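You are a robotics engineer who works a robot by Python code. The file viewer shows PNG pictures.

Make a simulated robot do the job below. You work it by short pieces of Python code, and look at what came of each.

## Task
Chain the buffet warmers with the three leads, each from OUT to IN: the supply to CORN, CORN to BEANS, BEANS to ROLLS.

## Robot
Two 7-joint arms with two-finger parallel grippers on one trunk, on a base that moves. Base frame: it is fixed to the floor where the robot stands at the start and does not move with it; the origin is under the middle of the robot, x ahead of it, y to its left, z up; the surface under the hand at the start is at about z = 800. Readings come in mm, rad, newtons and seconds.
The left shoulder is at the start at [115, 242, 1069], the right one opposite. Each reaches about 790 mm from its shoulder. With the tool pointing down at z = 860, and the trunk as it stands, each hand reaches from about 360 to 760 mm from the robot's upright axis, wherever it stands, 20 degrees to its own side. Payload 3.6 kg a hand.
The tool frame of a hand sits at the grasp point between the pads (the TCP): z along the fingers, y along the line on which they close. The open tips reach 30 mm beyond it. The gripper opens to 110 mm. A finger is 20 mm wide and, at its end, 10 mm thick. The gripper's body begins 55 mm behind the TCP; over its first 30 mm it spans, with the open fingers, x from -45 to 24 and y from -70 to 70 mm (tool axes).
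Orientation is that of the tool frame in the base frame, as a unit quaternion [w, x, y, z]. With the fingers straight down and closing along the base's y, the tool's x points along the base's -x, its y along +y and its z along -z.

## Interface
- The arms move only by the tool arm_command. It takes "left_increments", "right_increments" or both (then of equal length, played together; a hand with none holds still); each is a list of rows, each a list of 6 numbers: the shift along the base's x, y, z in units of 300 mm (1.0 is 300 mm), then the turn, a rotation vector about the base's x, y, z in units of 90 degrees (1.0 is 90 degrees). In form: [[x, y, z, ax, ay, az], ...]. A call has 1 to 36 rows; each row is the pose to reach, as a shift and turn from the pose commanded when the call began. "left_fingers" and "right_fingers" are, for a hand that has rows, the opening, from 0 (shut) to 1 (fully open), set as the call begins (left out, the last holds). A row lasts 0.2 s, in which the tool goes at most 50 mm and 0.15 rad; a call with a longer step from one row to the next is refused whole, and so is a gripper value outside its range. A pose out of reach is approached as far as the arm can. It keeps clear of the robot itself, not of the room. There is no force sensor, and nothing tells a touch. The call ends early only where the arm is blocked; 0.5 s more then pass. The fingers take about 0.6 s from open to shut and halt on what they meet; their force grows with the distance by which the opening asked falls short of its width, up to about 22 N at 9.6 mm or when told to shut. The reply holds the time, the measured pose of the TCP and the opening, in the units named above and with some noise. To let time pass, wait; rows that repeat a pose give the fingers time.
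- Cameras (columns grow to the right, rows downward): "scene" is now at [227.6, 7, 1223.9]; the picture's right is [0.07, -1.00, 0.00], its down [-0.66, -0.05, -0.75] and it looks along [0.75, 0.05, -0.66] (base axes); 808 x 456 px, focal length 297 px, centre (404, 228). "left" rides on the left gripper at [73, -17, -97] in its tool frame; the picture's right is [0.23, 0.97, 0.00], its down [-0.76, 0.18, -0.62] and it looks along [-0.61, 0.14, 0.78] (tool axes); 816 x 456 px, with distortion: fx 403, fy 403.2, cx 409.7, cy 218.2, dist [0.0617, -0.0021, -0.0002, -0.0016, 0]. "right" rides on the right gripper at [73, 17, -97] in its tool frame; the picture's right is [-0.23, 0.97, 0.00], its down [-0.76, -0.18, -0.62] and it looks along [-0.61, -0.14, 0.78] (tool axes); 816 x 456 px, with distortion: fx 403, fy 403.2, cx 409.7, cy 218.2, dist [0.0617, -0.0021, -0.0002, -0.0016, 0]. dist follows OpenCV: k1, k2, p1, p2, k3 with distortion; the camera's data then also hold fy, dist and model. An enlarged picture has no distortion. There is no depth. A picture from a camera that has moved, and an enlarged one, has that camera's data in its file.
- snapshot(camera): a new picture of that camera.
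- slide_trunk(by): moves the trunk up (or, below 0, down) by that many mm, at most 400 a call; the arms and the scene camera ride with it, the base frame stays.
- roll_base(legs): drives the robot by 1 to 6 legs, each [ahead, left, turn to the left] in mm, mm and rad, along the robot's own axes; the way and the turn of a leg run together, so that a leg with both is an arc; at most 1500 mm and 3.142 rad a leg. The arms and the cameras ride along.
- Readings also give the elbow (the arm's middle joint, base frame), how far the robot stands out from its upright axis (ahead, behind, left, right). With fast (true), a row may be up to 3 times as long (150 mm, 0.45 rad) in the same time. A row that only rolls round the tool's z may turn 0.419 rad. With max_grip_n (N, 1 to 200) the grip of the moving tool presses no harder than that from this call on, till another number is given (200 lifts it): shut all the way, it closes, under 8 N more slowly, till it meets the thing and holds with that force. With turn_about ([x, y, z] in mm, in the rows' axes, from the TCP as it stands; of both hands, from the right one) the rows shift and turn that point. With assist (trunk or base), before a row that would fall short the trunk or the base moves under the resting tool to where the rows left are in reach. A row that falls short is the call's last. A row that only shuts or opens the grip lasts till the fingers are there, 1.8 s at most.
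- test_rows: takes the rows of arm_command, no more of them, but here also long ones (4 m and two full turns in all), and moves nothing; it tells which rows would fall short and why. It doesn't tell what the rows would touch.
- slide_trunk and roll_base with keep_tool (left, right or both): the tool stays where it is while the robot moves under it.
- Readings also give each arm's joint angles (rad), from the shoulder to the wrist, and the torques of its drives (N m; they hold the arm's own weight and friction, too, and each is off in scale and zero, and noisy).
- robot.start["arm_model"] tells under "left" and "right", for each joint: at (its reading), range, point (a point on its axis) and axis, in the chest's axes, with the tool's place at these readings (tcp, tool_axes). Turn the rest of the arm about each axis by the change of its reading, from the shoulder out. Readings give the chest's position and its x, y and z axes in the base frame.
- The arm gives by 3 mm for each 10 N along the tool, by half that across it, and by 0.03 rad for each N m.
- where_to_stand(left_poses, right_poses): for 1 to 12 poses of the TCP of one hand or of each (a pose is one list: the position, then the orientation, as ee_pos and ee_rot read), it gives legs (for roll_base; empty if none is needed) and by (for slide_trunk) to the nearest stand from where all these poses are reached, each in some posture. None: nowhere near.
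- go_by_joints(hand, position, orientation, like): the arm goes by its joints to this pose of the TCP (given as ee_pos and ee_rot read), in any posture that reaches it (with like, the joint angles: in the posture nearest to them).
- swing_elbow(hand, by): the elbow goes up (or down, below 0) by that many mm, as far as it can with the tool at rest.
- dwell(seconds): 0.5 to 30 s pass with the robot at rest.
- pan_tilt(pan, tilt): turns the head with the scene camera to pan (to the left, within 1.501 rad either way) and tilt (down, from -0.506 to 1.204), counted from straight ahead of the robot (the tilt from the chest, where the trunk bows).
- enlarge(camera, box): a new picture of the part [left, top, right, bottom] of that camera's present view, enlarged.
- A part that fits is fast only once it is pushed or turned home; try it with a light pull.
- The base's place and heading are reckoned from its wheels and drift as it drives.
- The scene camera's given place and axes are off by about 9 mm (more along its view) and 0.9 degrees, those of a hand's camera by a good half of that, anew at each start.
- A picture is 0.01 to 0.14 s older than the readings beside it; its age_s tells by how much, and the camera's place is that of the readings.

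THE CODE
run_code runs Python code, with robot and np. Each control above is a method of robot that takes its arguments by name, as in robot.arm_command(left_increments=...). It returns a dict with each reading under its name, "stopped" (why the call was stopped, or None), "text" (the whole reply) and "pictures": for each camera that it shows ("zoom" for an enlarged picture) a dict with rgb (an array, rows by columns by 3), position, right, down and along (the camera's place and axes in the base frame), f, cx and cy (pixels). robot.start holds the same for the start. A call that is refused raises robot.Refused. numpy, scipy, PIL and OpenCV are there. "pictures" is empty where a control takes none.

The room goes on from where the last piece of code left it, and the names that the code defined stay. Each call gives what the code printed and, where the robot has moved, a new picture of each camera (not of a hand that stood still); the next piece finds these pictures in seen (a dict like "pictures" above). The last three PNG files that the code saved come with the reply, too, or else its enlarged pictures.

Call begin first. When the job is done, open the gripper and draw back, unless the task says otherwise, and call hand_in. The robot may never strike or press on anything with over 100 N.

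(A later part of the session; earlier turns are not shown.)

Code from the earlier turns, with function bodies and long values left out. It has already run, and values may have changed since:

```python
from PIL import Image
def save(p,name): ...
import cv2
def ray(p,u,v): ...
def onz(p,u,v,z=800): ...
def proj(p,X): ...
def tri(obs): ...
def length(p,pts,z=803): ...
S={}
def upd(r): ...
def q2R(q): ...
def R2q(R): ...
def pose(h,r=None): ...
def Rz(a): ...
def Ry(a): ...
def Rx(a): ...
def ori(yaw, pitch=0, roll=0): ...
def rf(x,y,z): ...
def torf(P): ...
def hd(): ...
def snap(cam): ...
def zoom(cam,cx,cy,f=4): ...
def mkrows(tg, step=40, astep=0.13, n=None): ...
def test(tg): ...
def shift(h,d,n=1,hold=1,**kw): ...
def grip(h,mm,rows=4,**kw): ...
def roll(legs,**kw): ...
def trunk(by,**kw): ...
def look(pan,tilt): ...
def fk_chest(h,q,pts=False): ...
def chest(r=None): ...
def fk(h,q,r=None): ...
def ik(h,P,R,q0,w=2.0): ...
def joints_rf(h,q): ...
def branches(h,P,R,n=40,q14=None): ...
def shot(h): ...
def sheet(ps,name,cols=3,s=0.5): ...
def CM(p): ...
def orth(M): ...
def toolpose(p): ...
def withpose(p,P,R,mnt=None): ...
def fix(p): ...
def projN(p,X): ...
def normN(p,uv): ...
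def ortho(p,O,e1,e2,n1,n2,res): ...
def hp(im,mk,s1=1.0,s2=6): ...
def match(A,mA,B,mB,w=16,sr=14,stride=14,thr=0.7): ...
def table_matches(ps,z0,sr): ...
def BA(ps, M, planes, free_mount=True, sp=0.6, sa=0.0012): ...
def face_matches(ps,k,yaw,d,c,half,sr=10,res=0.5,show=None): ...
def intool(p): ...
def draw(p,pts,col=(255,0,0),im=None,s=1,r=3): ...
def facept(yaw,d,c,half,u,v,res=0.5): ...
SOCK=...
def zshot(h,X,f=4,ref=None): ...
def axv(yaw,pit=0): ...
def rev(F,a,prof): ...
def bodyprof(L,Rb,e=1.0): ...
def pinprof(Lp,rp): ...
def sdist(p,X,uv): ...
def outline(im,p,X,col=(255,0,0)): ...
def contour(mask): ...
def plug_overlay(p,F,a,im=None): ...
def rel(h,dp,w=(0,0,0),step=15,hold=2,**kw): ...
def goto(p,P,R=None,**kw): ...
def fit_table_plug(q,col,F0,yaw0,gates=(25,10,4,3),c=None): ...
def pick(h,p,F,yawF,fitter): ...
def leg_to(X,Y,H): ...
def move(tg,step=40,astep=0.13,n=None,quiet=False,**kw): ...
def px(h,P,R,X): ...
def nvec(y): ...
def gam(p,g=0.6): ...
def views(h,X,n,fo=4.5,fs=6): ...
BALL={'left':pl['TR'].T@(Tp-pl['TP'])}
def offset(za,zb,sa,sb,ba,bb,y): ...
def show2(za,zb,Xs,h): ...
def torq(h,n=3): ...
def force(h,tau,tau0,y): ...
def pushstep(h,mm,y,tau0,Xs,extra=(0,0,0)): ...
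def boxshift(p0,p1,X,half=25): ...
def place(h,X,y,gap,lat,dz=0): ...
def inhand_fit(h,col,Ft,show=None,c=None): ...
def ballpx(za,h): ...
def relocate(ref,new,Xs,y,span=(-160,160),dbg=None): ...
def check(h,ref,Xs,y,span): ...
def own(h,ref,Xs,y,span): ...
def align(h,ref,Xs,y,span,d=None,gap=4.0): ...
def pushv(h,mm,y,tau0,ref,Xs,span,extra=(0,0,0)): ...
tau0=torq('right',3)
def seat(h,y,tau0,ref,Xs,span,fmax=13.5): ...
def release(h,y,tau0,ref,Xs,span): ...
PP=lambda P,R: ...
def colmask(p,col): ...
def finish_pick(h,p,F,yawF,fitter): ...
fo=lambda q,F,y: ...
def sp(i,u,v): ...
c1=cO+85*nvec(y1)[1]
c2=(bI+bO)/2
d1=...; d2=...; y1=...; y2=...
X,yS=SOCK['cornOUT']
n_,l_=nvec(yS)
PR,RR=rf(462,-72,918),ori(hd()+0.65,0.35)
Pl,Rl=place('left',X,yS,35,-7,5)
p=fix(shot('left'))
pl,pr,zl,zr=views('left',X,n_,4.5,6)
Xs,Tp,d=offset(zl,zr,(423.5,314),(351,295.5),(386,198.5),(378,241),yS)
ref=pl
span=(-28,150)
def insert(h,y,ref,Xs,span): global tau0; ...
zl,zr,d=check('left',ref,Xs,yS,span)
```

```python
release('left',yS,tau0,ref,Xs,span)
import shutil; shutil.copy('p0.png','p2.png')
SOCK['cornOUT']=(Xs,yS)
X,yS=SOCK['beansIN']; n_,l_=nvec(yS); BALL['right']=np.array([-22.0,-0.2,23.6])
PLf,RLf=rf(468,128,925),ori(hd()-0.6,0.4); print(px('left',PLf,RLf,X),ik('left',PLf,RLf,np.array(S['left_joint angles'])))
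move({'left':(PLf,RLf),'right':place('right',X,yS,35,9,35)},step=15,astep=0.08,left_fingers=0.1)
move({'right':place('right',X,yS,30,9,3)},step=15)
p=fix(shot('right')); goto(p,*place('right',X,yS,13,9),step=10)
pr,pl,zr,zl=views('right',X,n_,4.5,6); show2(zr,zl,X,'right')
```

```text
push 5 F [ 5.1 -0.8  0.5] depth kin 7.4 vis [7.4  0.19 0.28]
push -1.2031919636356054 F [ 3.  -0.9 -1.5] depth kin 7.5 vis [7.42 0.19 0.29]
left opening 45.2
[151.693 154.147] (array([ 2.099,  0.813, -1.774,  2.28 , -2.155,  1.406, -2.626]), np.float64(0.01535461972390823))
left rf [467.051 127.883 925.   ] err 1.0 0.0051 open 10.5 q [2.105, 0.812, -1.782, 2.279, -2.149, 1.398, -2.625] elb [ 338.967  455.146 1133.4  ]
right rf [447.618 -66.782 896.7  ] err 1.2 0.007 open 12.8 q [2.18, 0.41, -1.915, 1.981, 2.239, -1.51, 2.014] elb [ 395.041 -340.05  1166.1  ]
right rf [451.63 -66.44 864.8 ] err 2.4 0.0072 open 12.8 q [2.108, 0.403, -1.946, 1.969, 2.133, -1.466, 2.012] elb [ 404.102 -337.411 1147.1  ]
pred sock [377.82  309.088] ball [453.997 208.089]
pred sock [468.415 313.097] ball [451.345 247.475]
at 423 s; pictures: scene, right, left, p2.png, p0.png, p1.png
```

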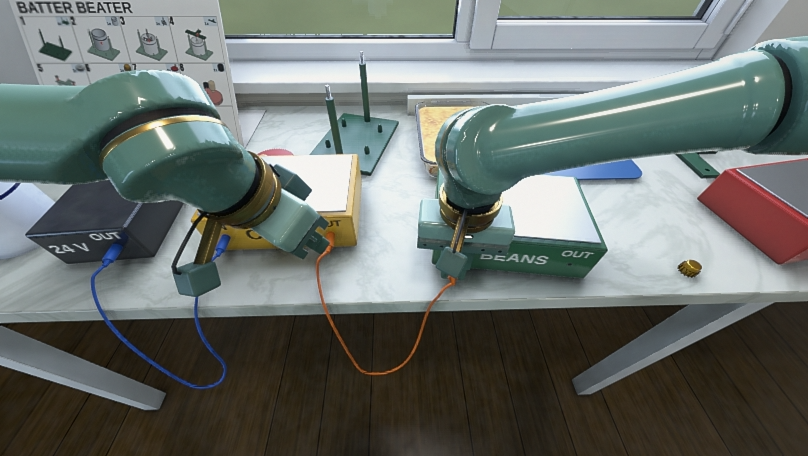

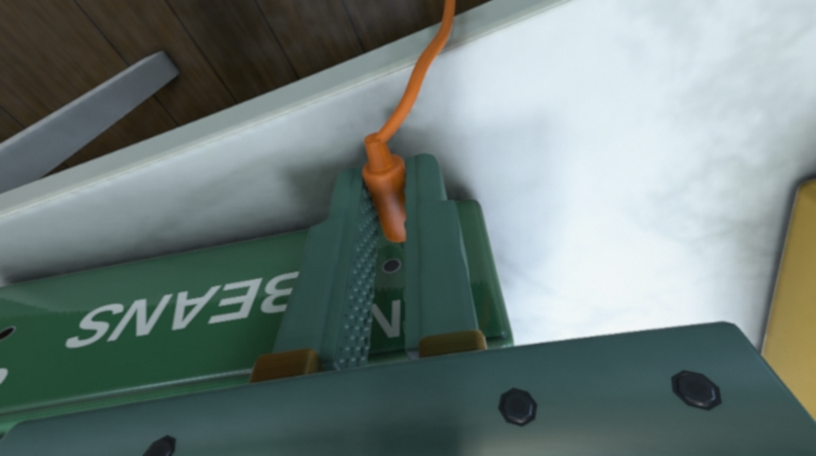

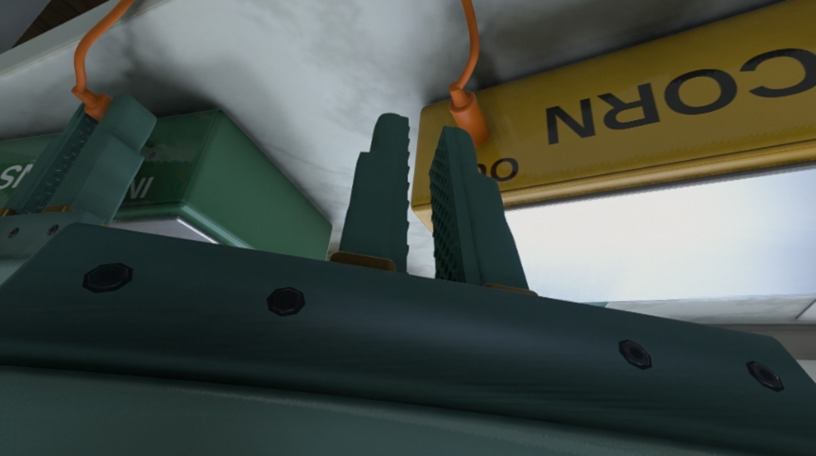

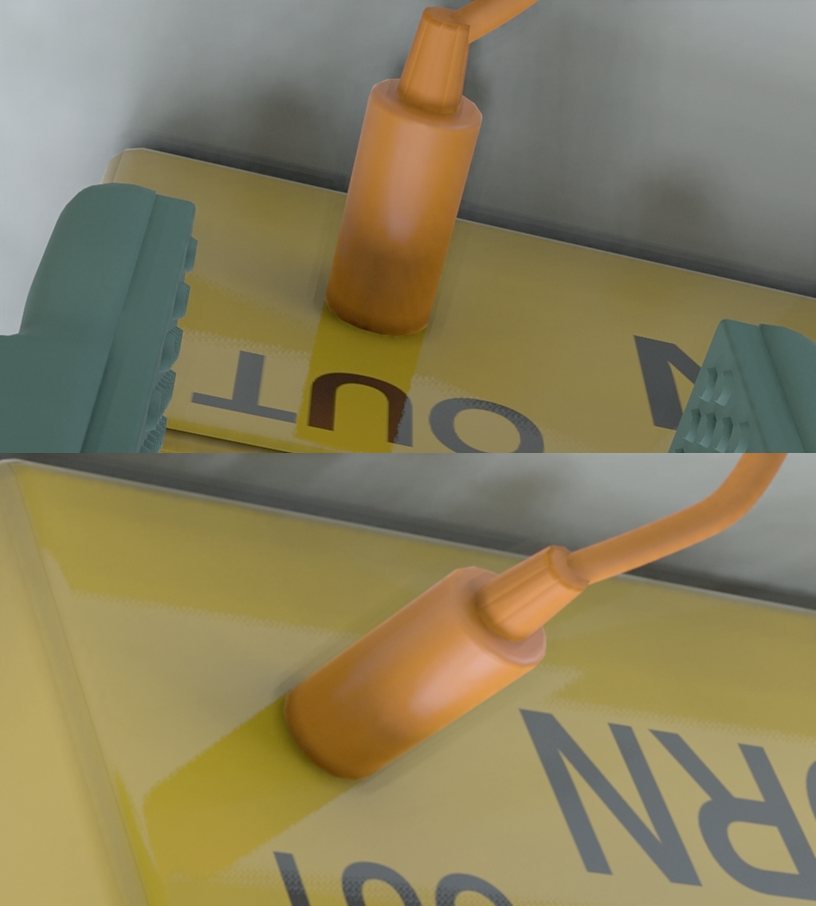

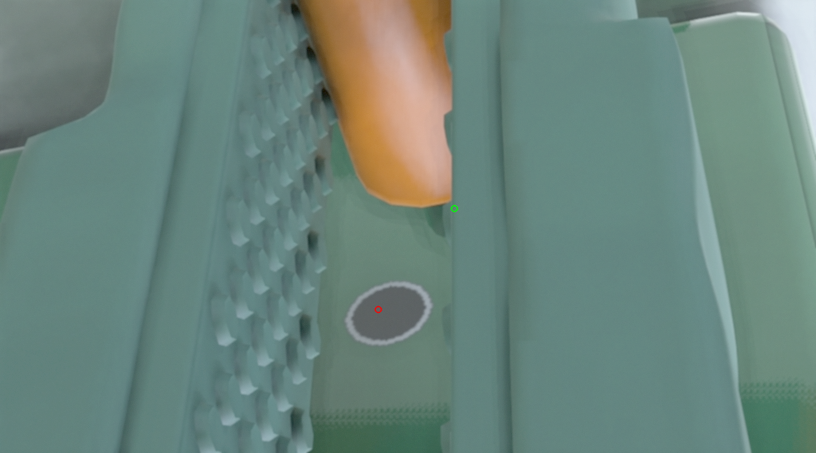

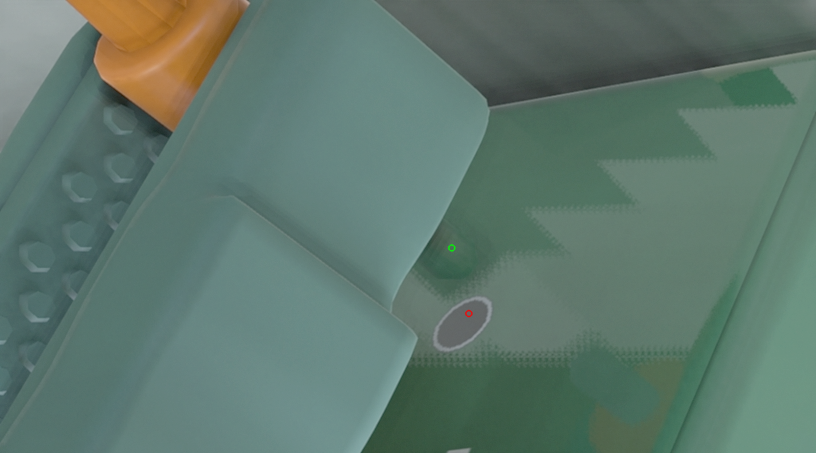

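```python
def enh(p,u,v,w=70,s=4):
    im=np.asarray(p['rgb']).astype(np.float32)[int(v)-w:int(v)+w,int(u)-w:int(u)+w]; im=cv2.GaussianBlur(im,(0,0),0.8)
    lo,hi=np.percentile(im,3,axis=(0,1)),np.percentile(im,85,axis=(0,1)); im=np.clip((im-lo)/(hi-lo+1e-3),0,1)**0.8*255
    im=np.ascontiguousarray(cv2.resize(im.astype(np.uint8),None,fx=s,fy=s,interpolation=cv2.INTER_CUBIC))
    for k in range(-w+10,w,20):
        cv2.putText(im,str(int(u)+k),((k+w)*s-12,12),0,0.4,(255,255,0)); cv2.line(im,((k+w)*s+s//2,14),((k+w)*s+s//2,24),(255,255,0))
        cv2.putText(im,str(int(v)+k),(0,(k+w)*s+4),0,0.4,(255,255,0)); cv2.line(im,(28,(k+w)*s+s//2),(38,(k+w)*s+s//2),(255,255,0))
    return im
def circ(im,u0,v0,u,v,r,w=70,s=4): cv2.circle(im,(int((u-int(u0)+w+0.5)*s),int((v-int(v0)+w+0.5)*s)),int(r*s),(255,0,0),1); return im
Image.fromarray(np.hstack([circ(enh(zr,450,220),450,220,456,214.5,32),circ(enh(zl,450,260),450,260,451,255,24)])).save('p0.png')
```

```text
at 423 s; pictures: p0.png
```

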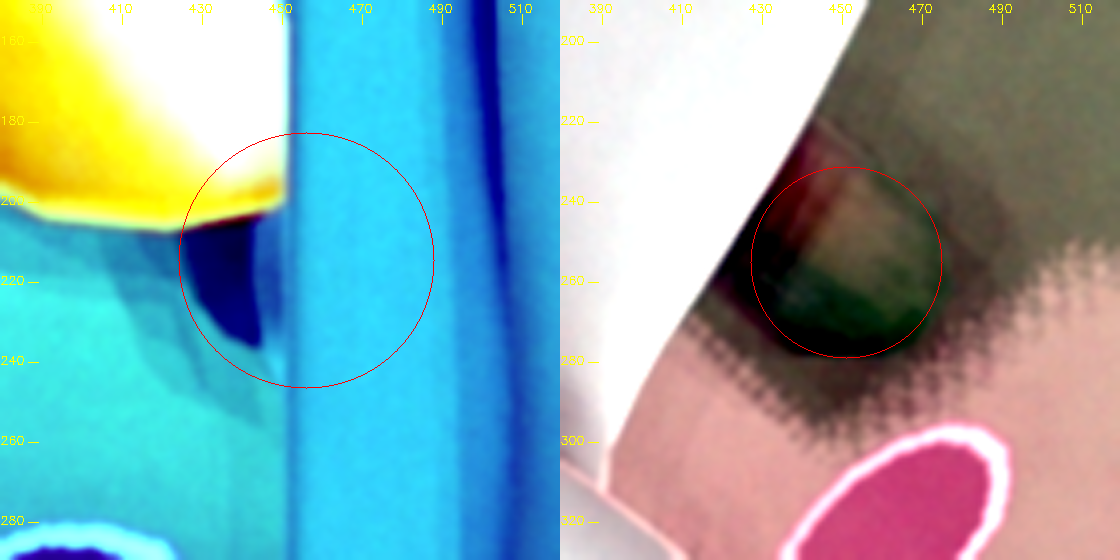

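```python
Xs,Tp,d=offset(zr,zl,(388.5,313),(462.5,323.5),(456,207.5),(451,254.5),yS)
BALL['right']=zr['TR'].T@(Tp-zr['TP']); ref=pr; refside=pl; span=(-190,28)
d=align('right',ref,Xs,yS,span,d,gap=4.3)
zr,zl,d=check('right',ref,Xs,yS,span)
```

```text
res [0.229 0.229] [0.35 0.35] offset n,l,z [ 9.981 -8.458  0.573] ball in tool [-21.841   0.091  22.914]
relocate [113, 11] [ 0.011  1.133 -0.512 -0.009  0.031 -0.605] med px 0.03
offset [ 4.209 -0.912 -0.084]
relocate [114, 11] [ 0.257  0.838 -0.982 -0.759 -0.097 -0.163] med px 0.04
offset [4.512 0.114 0.588]
relocate [113, 10] [ 0.996  1.127 -0.236 -0.017  0.178  0.574] med px 0.04
offset [ 3.756 -0.061  0.046]
relocate [113, 10] [ 0.967  1.099 -0.267 -0.016  0.184  0.543] med px 0.04
offset by own camera [ 3.737 -0.031  0.077]
pred sock [413.425 277.357] ball [403.673 245.014]
pred sock [484.487 298.06 ] ball [457.575 276.56 ]
at 427 s; pictures: scene, right, p0.png, p1.png
```

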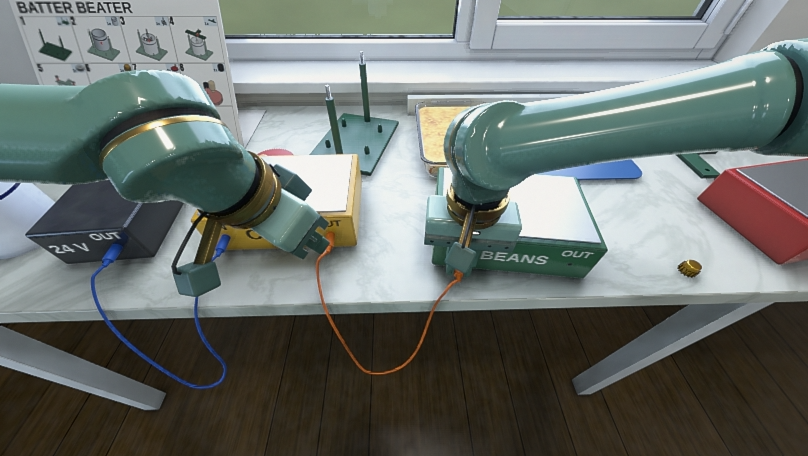

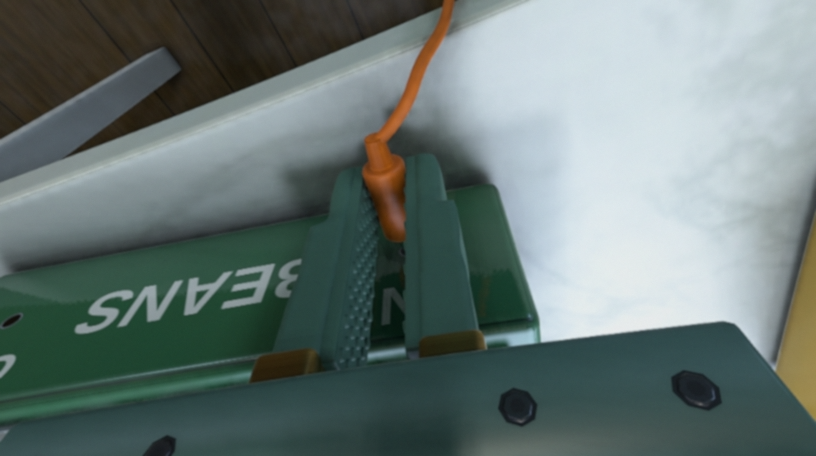

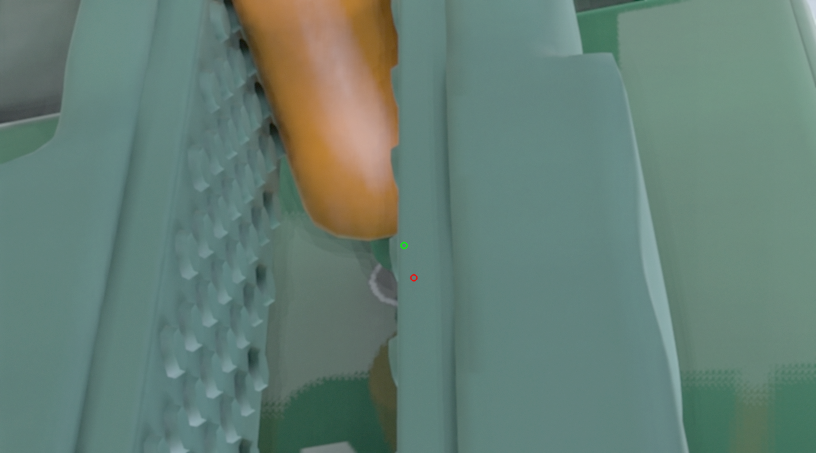

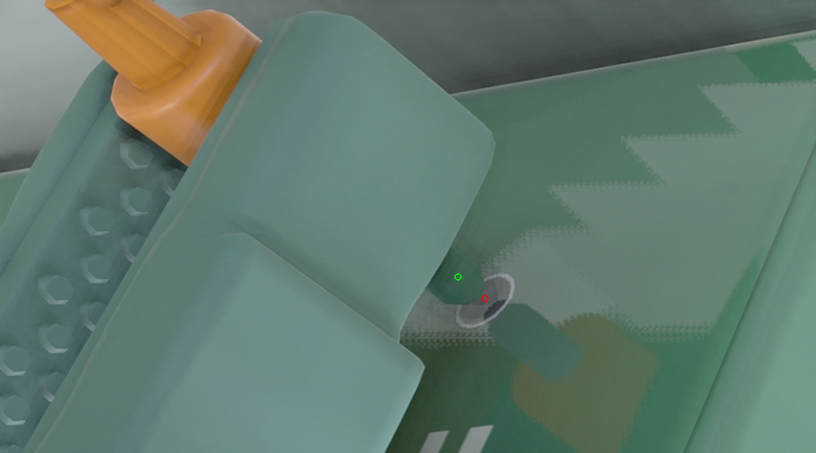

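```python
ok=insert('right',yS,ref,Xs,span)
zr,zl,d=check('right',ref,Xs,yS,span)
```

```text
push 4 F [ 2.4  0.4 -1.1] depth kin -1.9 vis [-0.63  0.11  0.41]
push 3 F [ 4.3 -1.9  2. ] depth kin -0.1 vis [0.57 0.14 0.34]
push 3 F [ 8.2 -1.2  0. ] depth kin 1.7 vis [2.33 0.09 0.32]
push 3 F [ 8.4 -0.9  2.8] depth kin 4.7 vis [5.43 0.12 0.34]
push 1.8 F [ 8.4 -1.2  2.8] depth kin 6.3 vis [6.54 0.12 0.33]
push 1.8 F [11.1 -1.   3. ] depth kin 7.5 vis [7.36 0.15 0.36]
push 1.8 F [14.9 -0.6  3.9] depth kin 7.4 vis [7.53 0.09 0.4 ]
push -6.7658950873692465 F [-2.   0.1  1.4] depth kin 7.6 vis [7.53 0.1  0.37]
push -0.770752102615296 F [-3.9 -0.2  1. ] depth kin 7.1 vis [7.52 0.11 0.36]
home 7.5328933214939955 under pull 7.521238334398852 -3.9132700019967346
relocate [116, 4] [ 0.435  0.796 -0.278 -0.063 -0.08   0.669] med px 0.06
offset by own camera [-7.507  0.103  0.351]
pred sock [401.453 231.97 ] ball [421.642 296.497]
pred sock [440.687 257.86 ] ball [494.371 296.038]
at 447 s; pictures: scene, right, p0.png, p1.png
```

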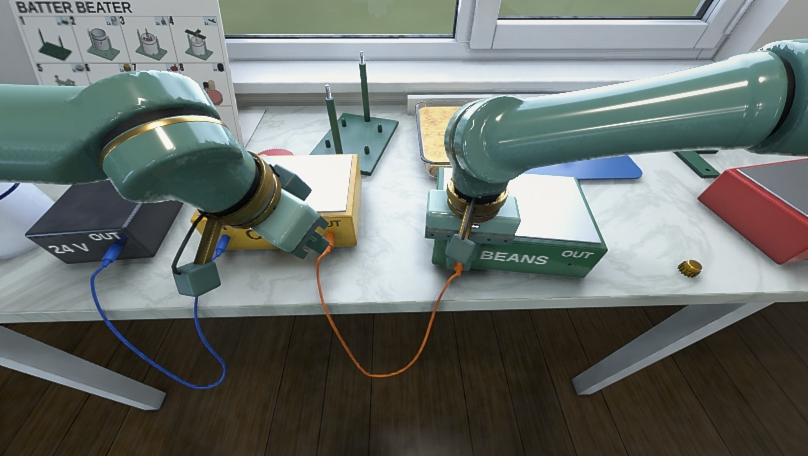

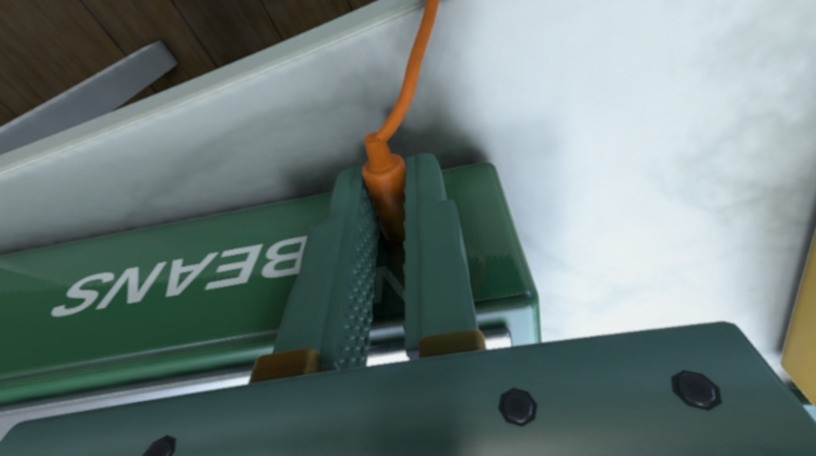

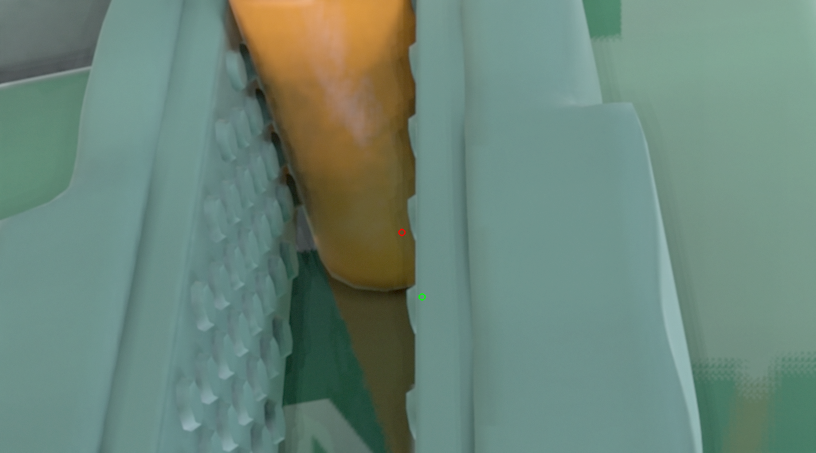

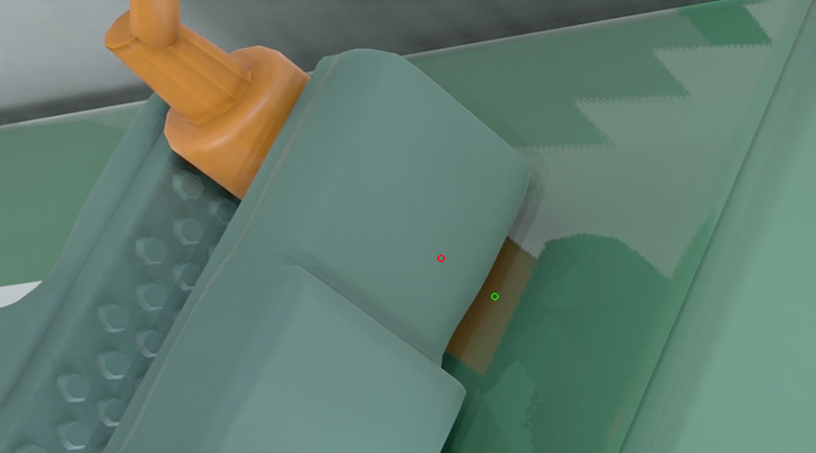

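```python
release('right',yS,tau0,ref,Xs,span)
SOCK['beansIN']=(Xs,yS); STAND2=list(S['robot x, y, heading'])
move({'left':(rf(460,200,1030),ori(hd()+0.4)),'right':(rf(480,-170,1030),ori(hd()+0.3))})
s1=snap('scene'); save(s1,'p1.png')
roll([[-90,0,0]])
trunk(60)
move({'left':(rf(480,230,1090),ori(hd()+1.3)),'right':(rf(500,-170,1090),ori(hd()+1.0))},left_fingers=0.4,right_fingers=0.4)
tgt=np.array([52.5,273.4,0])+Rz(0.177)@[-235,-120,0]
l=leg_to(tgt[0],tgt[1],0.185); print(l)
roll([l]); roll([[90,0,0]])
```

```text
push 5 F [ 8.3 -0.3 -0.2] depth kin 7.8 vis [7.55 0.12 0.4 ]
push -2.4215420078214134 F [ 3.  -1.3 -0.4] depth kin 7.8 vis [7.58 0.13 0.4 ]
right opening 44.6
left rf [ 459.355  201.77  1032.6  ] err 3.2 0.0077 open 10.5 q [2.361, 0.819, -1.733, 1.972, -1.813, 2.012, -2.278] elb [ 314.746  448.558 1188.8  ]
right rf [ 480.394 -169.51  1030.7  ] err 0.9 0.0027 open 44.6 q [2.395, 0.7, -1.803, 1.881, 2.637, -1.925, 1.461] elb [ 334.605 -420.571 1207.   ]
base [-358.1, 1110.7, 0.169] None [535.0, 283.0, 516.0, 488.0]
trunk [-254.0, 509.0] None [538.0, 283.0, 508.0, 479.0] [  67.213    1.517 1138.4  ]
left rf [ 477.381  229.374 1090.7  ] err 2.9 0.0101 open 44.0 q [2.224, 0.817, -1.71, 1.805, -1.939, 2.091, -1.564] elb [ 295.945  450.237 1237.6  ]
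right rf [ 499.028 -168.739 1091.5  ] err 2.2 0.004 open 44.6 q [2.199, 0.637, -1.702, 1.684, 2.611, -2.039, 0.723] elb [ 332.592 -402.779 1243.6  ]
[29.672828516314098, -1016.3740018084204, 0.015999999999999986]
base [-150.2, 123.2, 0.201] None [563.0, 284.0, 517.0, 472.0]
base [-63.6, 145.2, 0.196] None [562.0, 324.0, 518.0, 472.0]
at 471 s; pictures: scene, right, left, p0.png, p1.png
```

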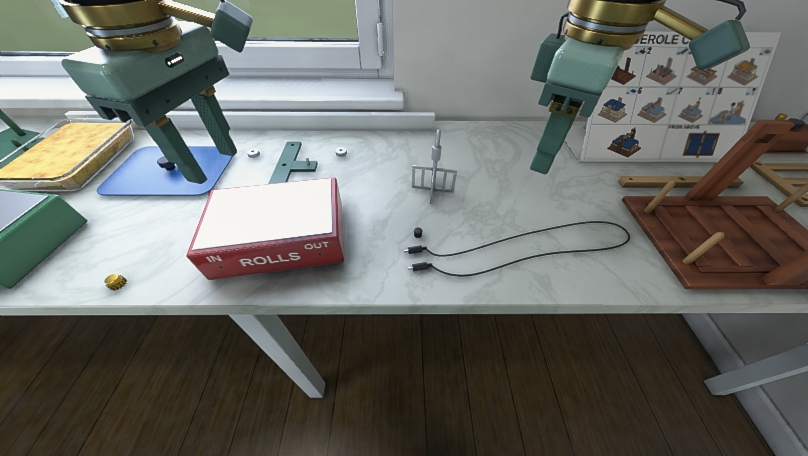

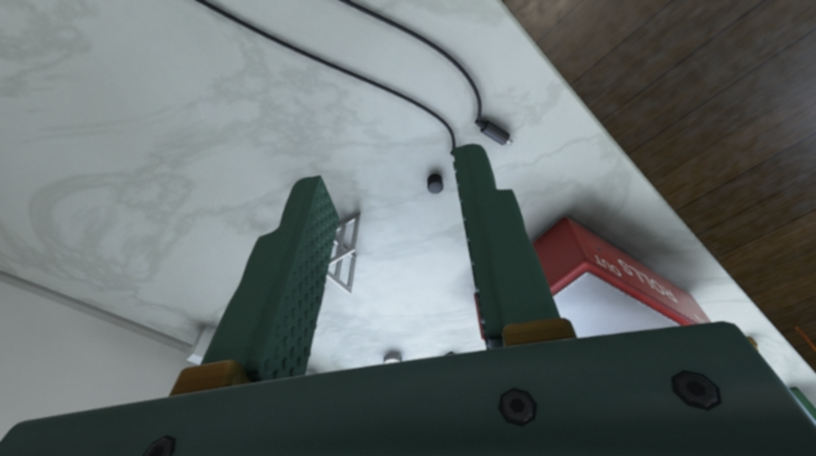

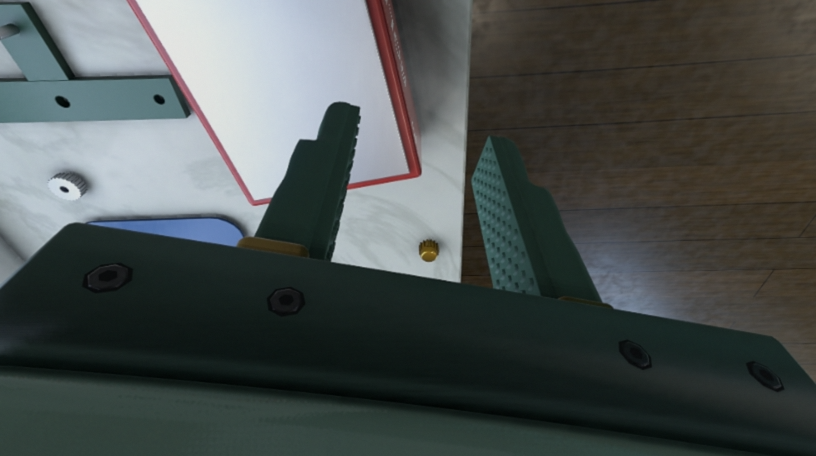

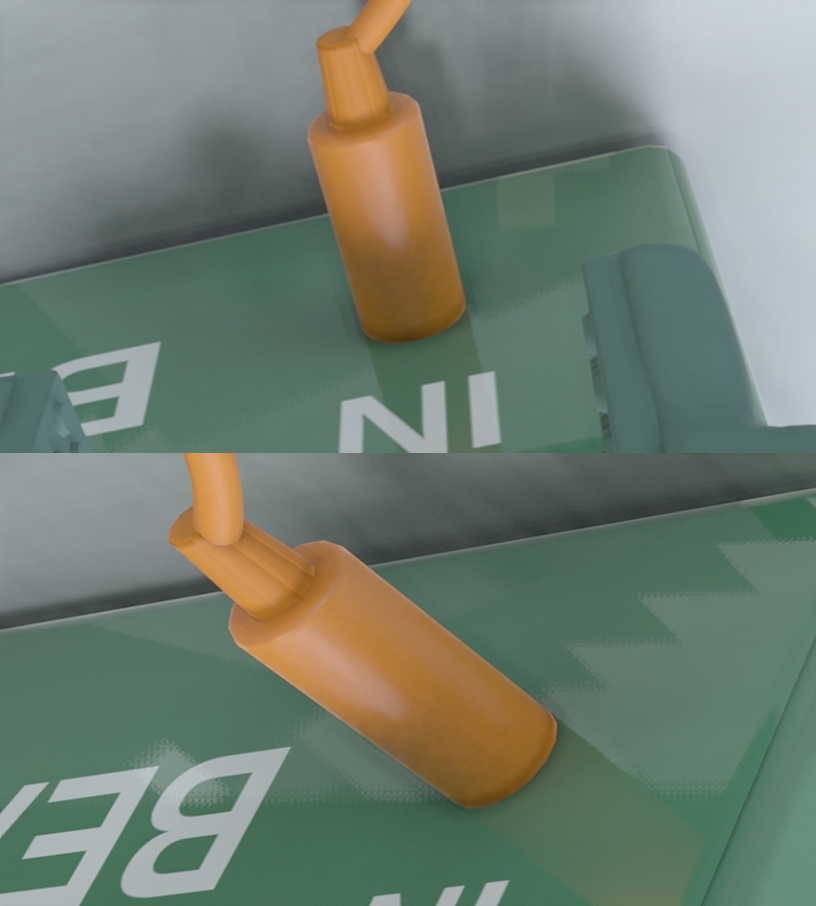

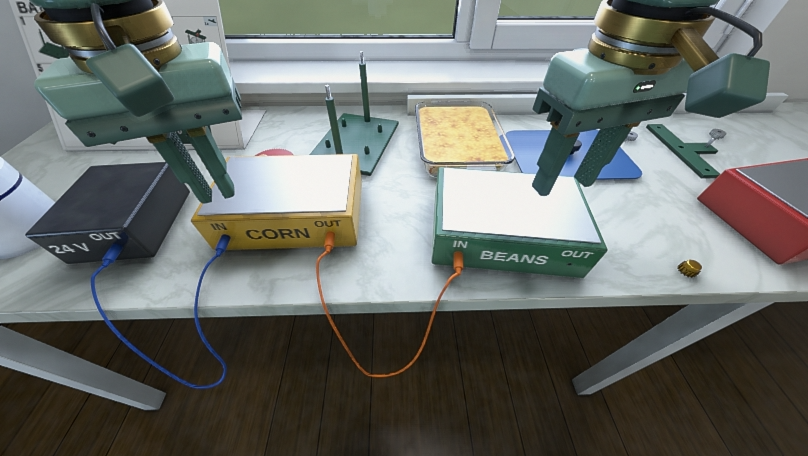

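```python
sc=snap('scene')
BF=onz(sc,416,249,806); BN=onz(sc,420,266,806); print(torf(BF),torf(BN),torf(onz(sc,418,235,800)), 'post',torf(onz(sc,690,200,815)))
yB=hd()+1.65
trunk(-60)
move({'right':(BF+[0,0,200],ori(yB))},step=25,right_fingers=36/110)
move({'right':(BF+[0,0,110],ori(yB))},step=20)
p=fix(shot('right')); q=zshot('right',BF,2.6,p); save(q,'p0.png')
```

```text
[546.114 -22.346 806.   ] [505.388 -29.022 806.   ] [587.727 -27.745 800.   ] post [ 680.793 -648.89   815.   ]
trunk [-193.0, 570.0] None [562.0, 324.0, 527.0, 482.0] [  92.408    1.227 1079.4  ]
right rf [ 547.51   -22.456 1007.1  ] err 1.6 0.0065 open 35.7 q [2.115, 0.204, -1.583, 1.368, 2.529, -2.063, 0.225] elb [ 412.936 -276.615 1158.3  ]
right rf [546.528 -21.751 914.1  ] err 2.0 0.0062 open 35.7 q [1.923, 0.232, -1.6, 1.457, 2.279, -1.911, 0.195] elb [ 421.672 -282.937 1101.7  ]
at 476 s; pictures: scene, right, left, p0.png
```

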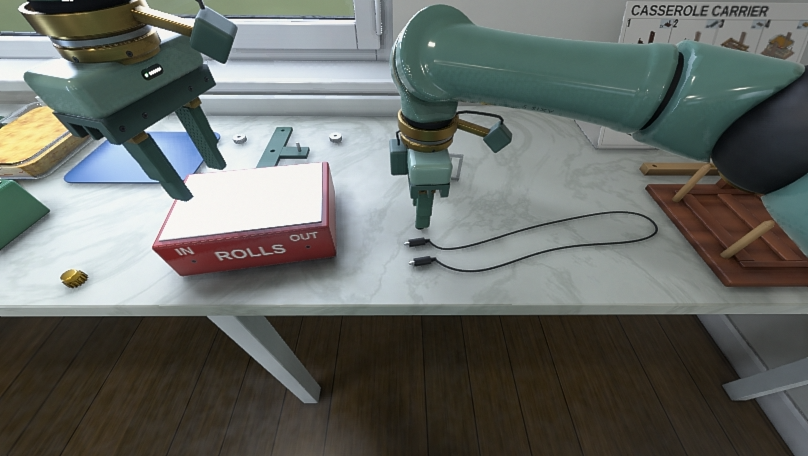

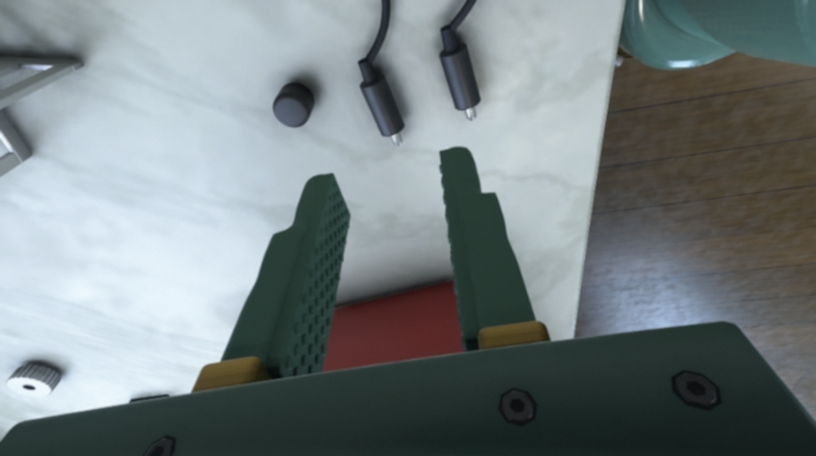

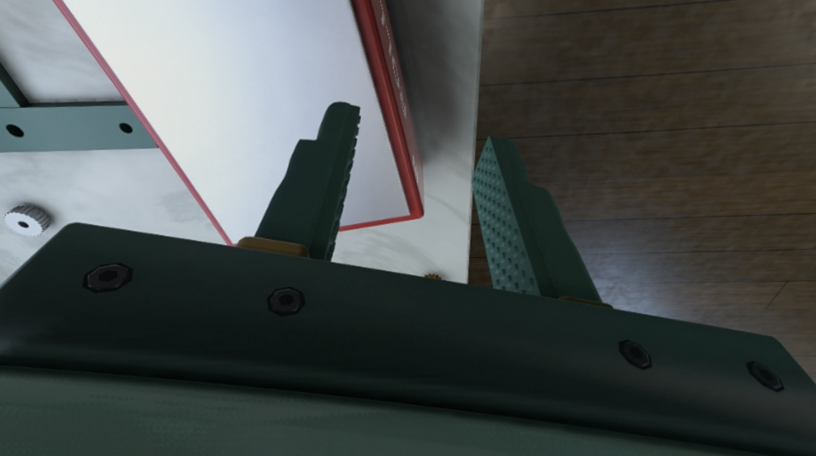

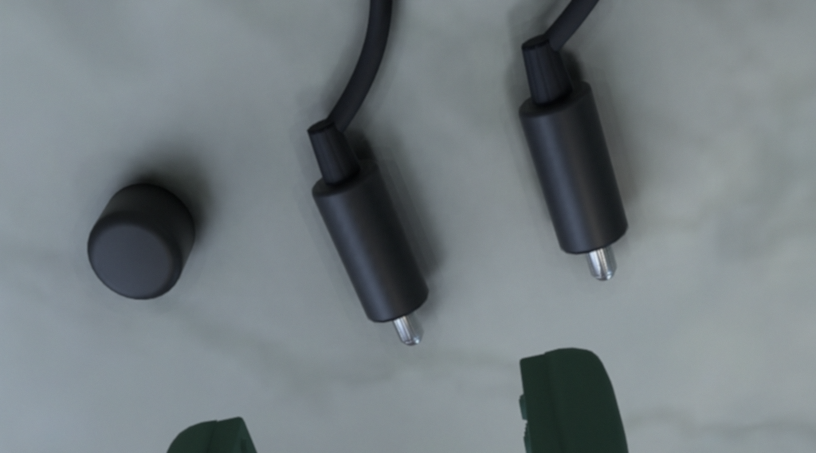

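```python
_cm=colmask
def colmask(p,col):
    if col!='black': return _cm(p,col)
    im=cv2.GaussianBlur(np.asarray(p['rgb']).astype(np.float32),(0,0),1.0)+3; r,g,b=im[...,0],im[...,1],im[...,2]
    bg=np.percentile(g,80); sel=g>0.8*bg; kb=np.median((b/g)[sel])
    m=(((b/g)/kb>1.08)&(g<0.7*bg))|((g<0.3*bg)&(b/g/kb>0.98))
    return cv2.morphologyEx(m.astype(np.uint8),cv2.MORPH_CLOSE,np.ones((5,5),np.uint8))>0
fb=lambda q,F,y,g=(25,10,4,3):fit_table_plug(q,'black',F,y,gates=g)
def init(q,front,rear):
    A=onz(q,*front,z=806);B=onz(q,*rear,z=806); d=A-B; return A,np.arctan2(d[1],d[0])
F,yawF=fb(q,*init(q,(398,303),(343,178))); a=axv(yawF)
F2,yaw2=fb(q,*init(q,(595,238),(554,98)))
CAP=onz(q,150,220,800); print('cap in plug frame',(CAP-(F-15.5*a))@a,(CAP-F)@nvec(yawF)[1], 'other',(F2-F)@nvec(yawF)[1])
im=plug_overlay(q,F2,axv(yaw2),plug_overlay(q,F,a)); 
Image.fromarray(np.vstack([im,np.dstack([colmask(q,'black')*255]*3).astype(np.uint8)])).save('p0.png')
```

```text
fit [551.107  -5.83 ] 100.96893912093576 1.2666452729489777 326
fit [511.006 -14.198] 101.0113602369649 0.7109915032530694 274
cap in plug frame -15.500044113476562 -40.90175965911437 other 40.96042269240617
at 476 s; pictures: p0.png
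```

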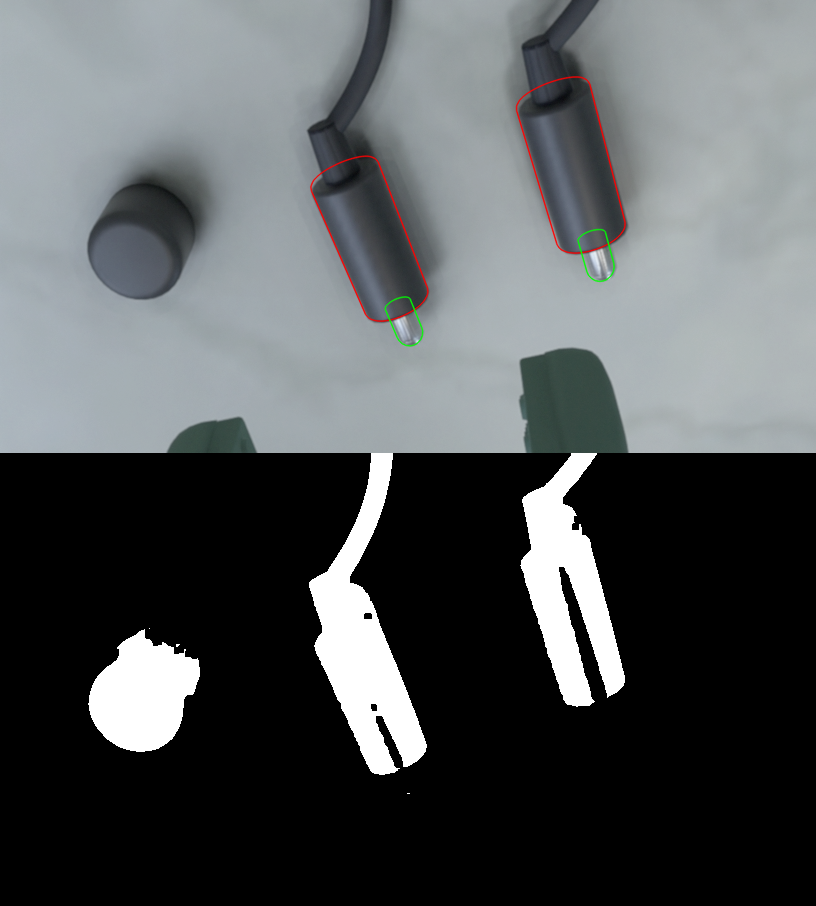

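```python
def colmask(p,col):
    if col!='black': return _cm(p,col)
    im=cv2.GaussianBlur(np.asarray(p['rgb']).astype(np.float32),(0,0),1.0)+3; r,g,b=im[...,0],im[...,1],im[...,2]
    bg=np.percentile(g,80); sel=g>0.8*bg; kb=np.median((b/g)[sel])
    m=(((b/g)/kb>1.06)&(g<0.8*bg))|((g<0.3*bg)&(b/g/kb>0.98))
    return cv2.morphologyEx(m.astype(np.uint8),cv2.MORPH_CLOSE,cv2.getStructuringElement(cv2.MORPH_ELLIPSE,(25,25)))>0
def descend(h,p,F,yawF,fitter,op,hs=(65,38)):
    for hh in hs:
        a=axv(yawF); goto(p,F-15.5*a+[0,0,hh],ori(yawF),step=12,**{h+'_fingers':op/110})
        p=fix(shot(h)); q=zshot(h,F-10*a,3,p); F,yawF=fitter(q,F,yawF); print(p['TR'].T@(F-p['TP']))
    Image.fromarray(plug_overlay(q,F,axv(yawF))).save('p1.png')
    return p,F,yawF
p,F,yawF=descend('right',p,F,yawF,fb,28)
```

```text
fit [551.069  -4.593] 99.74895139584368 0.9758491901635011 324
[-15.847   0.033  65.67 ]
fit [550.394  -5.968] 100.21886273276121 0.9244453496577876 181
[-14.954  -0.04   37.99 ]
at 479 s; pictures: scene, right, p1.png
```

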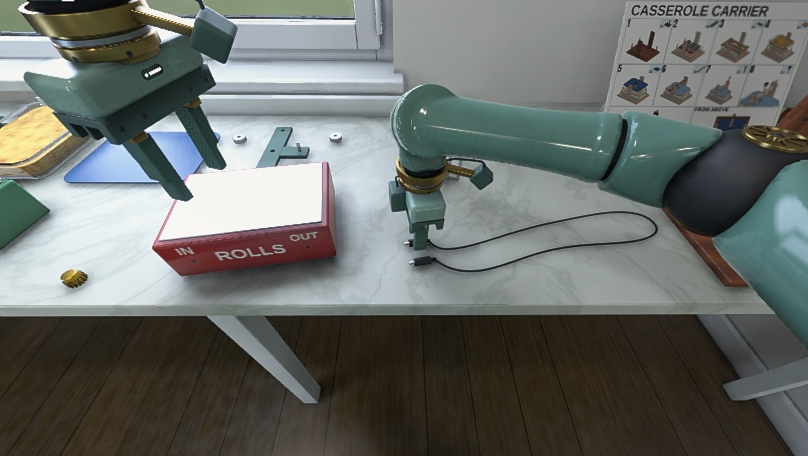

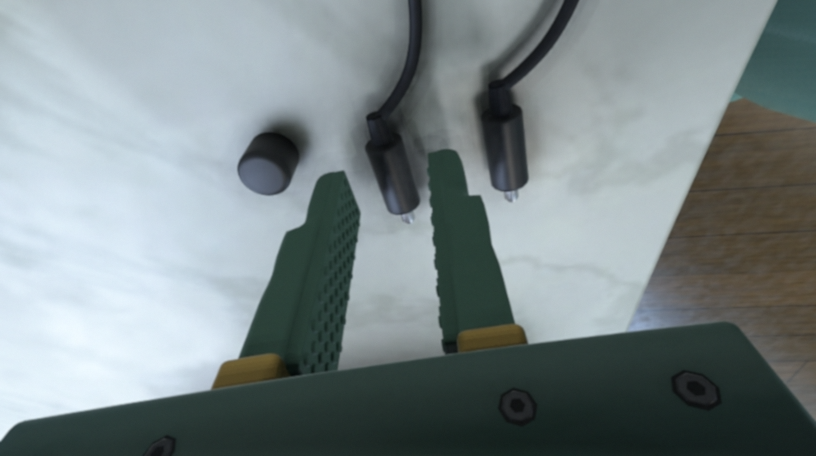

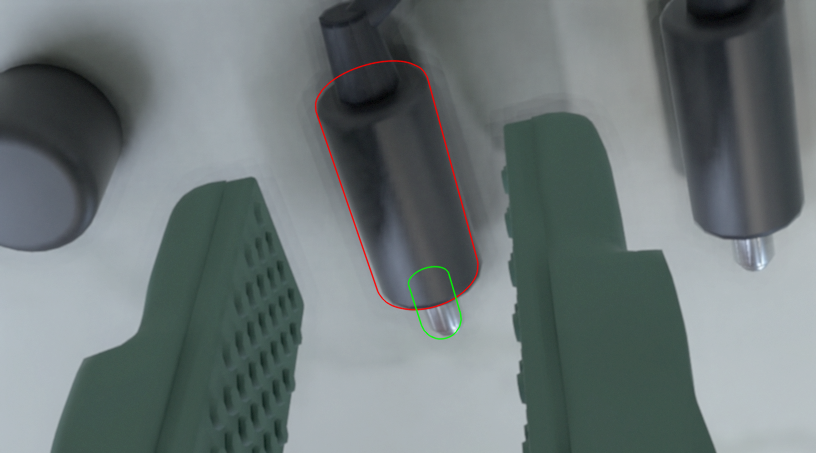

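```python
def edges(q):
    g=cv2.GaussianBlur(gam(q,0.6),(0,0),1.5); e=cv2.Canny(g,18,40,L2gradient=True); v,u=np.nonzero(e); return np.c_[u,v].astype(float)
fe=lambda q,F,y:fit_table_plug(q,'black',F,y,gates=(12,7,4,3),c=edges(q))
FtR=finish_pick('right',p,F,yawF,fe)
```

```text
fit [550.071  -4.992] 100.73754539955789 0.6523424819559409 527
[483.69  231.407 830.904] [-17.496   0.651  25.077] [-1.     0.015 -0.001] [-193.0, 570.0] [17.28, -1.48, 9.25, -0.34, 0.01, -0.16, 0.18]
fit [549.967  -5.669] 102.62822467170155 0.5164445155256487 435
[482.179 232.187 830.117] [-15.53   -0.33   24.294] [-0.999  0.049 -0.001] [-193.0, 570.0] [16.22, -1.91, 9.07, 0.08, 0.18, 0.06, 0.16]
right opening 12.6
[482.334 233.066 830.018]
12.6
at 486 s; pictures: scene, right, p0.png
```

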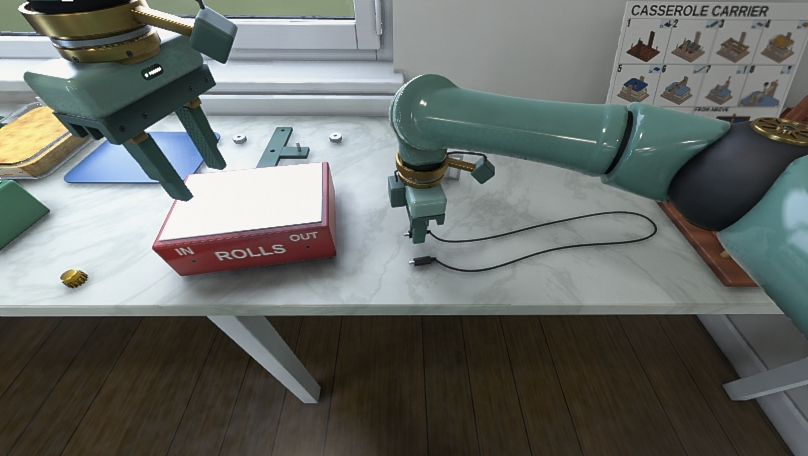

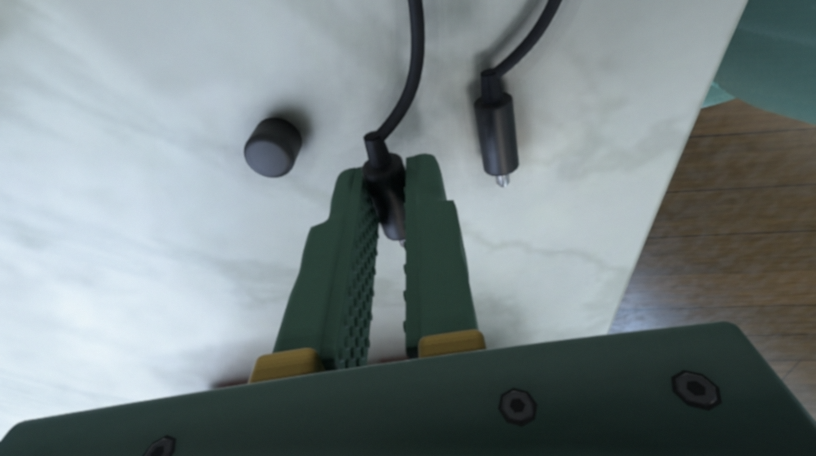

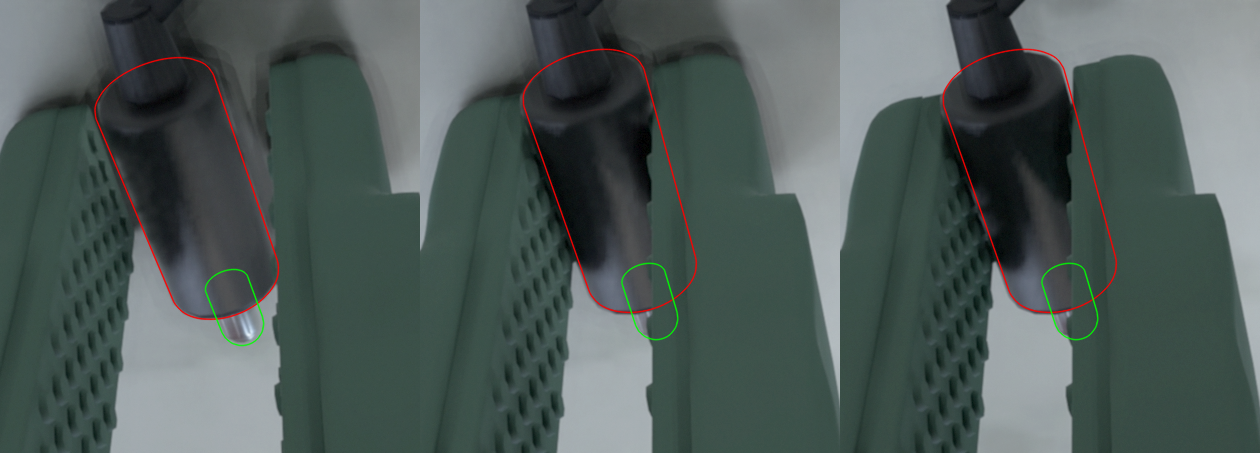

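```python
move({'right':(rf(555,-50,950),ori(yawF))},step=20)
move({'right':(rf(575,-270,1040),ori(hd()+1.5))},step=20)
C2=F2-15.5*axv(yaw2)
move({'left':(C2+[0,0,215],ori(yaw2))},step=25,left_fingers=34/110)
move({'left':(C2+[0,0,100],ori(yaw2))},step=20)
p=fix(shot('left')); q=zshot('left',C2,2.8,p)
F,yawF=fit_table_plug(q,'black',F2,yaw2,gates=(40,25,10,4,3)); F,yawF=fe(q,F,yawF); a=axv(yawF)
Image.fromarray(plug_overlay(q,F,a)).save('p0.png')
```

```text
right rf [554.729 -51.824 950.   ] err 1.8 0.0049 open 12.6 q [1.981, 0.298, -1.569, 1.463, 2.365, -1.995, 0.086] elb [ 414.07  -302.226 1122.   ]
right rf [ 574.251 -269.29  1037.8  ] err 2.4 0.0045 open 12.6 q [2.19, 0.752, -1.62, 1.457, 2.611, -2.241, 0.03] elb [ 343.692 -434.349 1159.3  ]
left rf [ 513.49   -27.426 1022.3  ] err 2.5 0.006 open 33.9 q [2.159, 0.082, -1.566, 1.36, -1.95, 2.056, -0.78] elb [ 411.277  237.757 1176.6  ]
left rf [514.321 -32.485 904.9  ] err 3.2 0.0052 open 33.9 q [1.911, 0.094, -1.613, 1.452, -2.086, 1.878, -0.621] elb [ 422.193  243.44  1103.9  ]
fit [510.195 -14.163] 101.97939874817538 1.6006536766480792 358
fit [510.126 -13.931] 101.68868775827958 0.3251710472075615 459
at 496 s; pictures: scene, right, left, p0.png
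```

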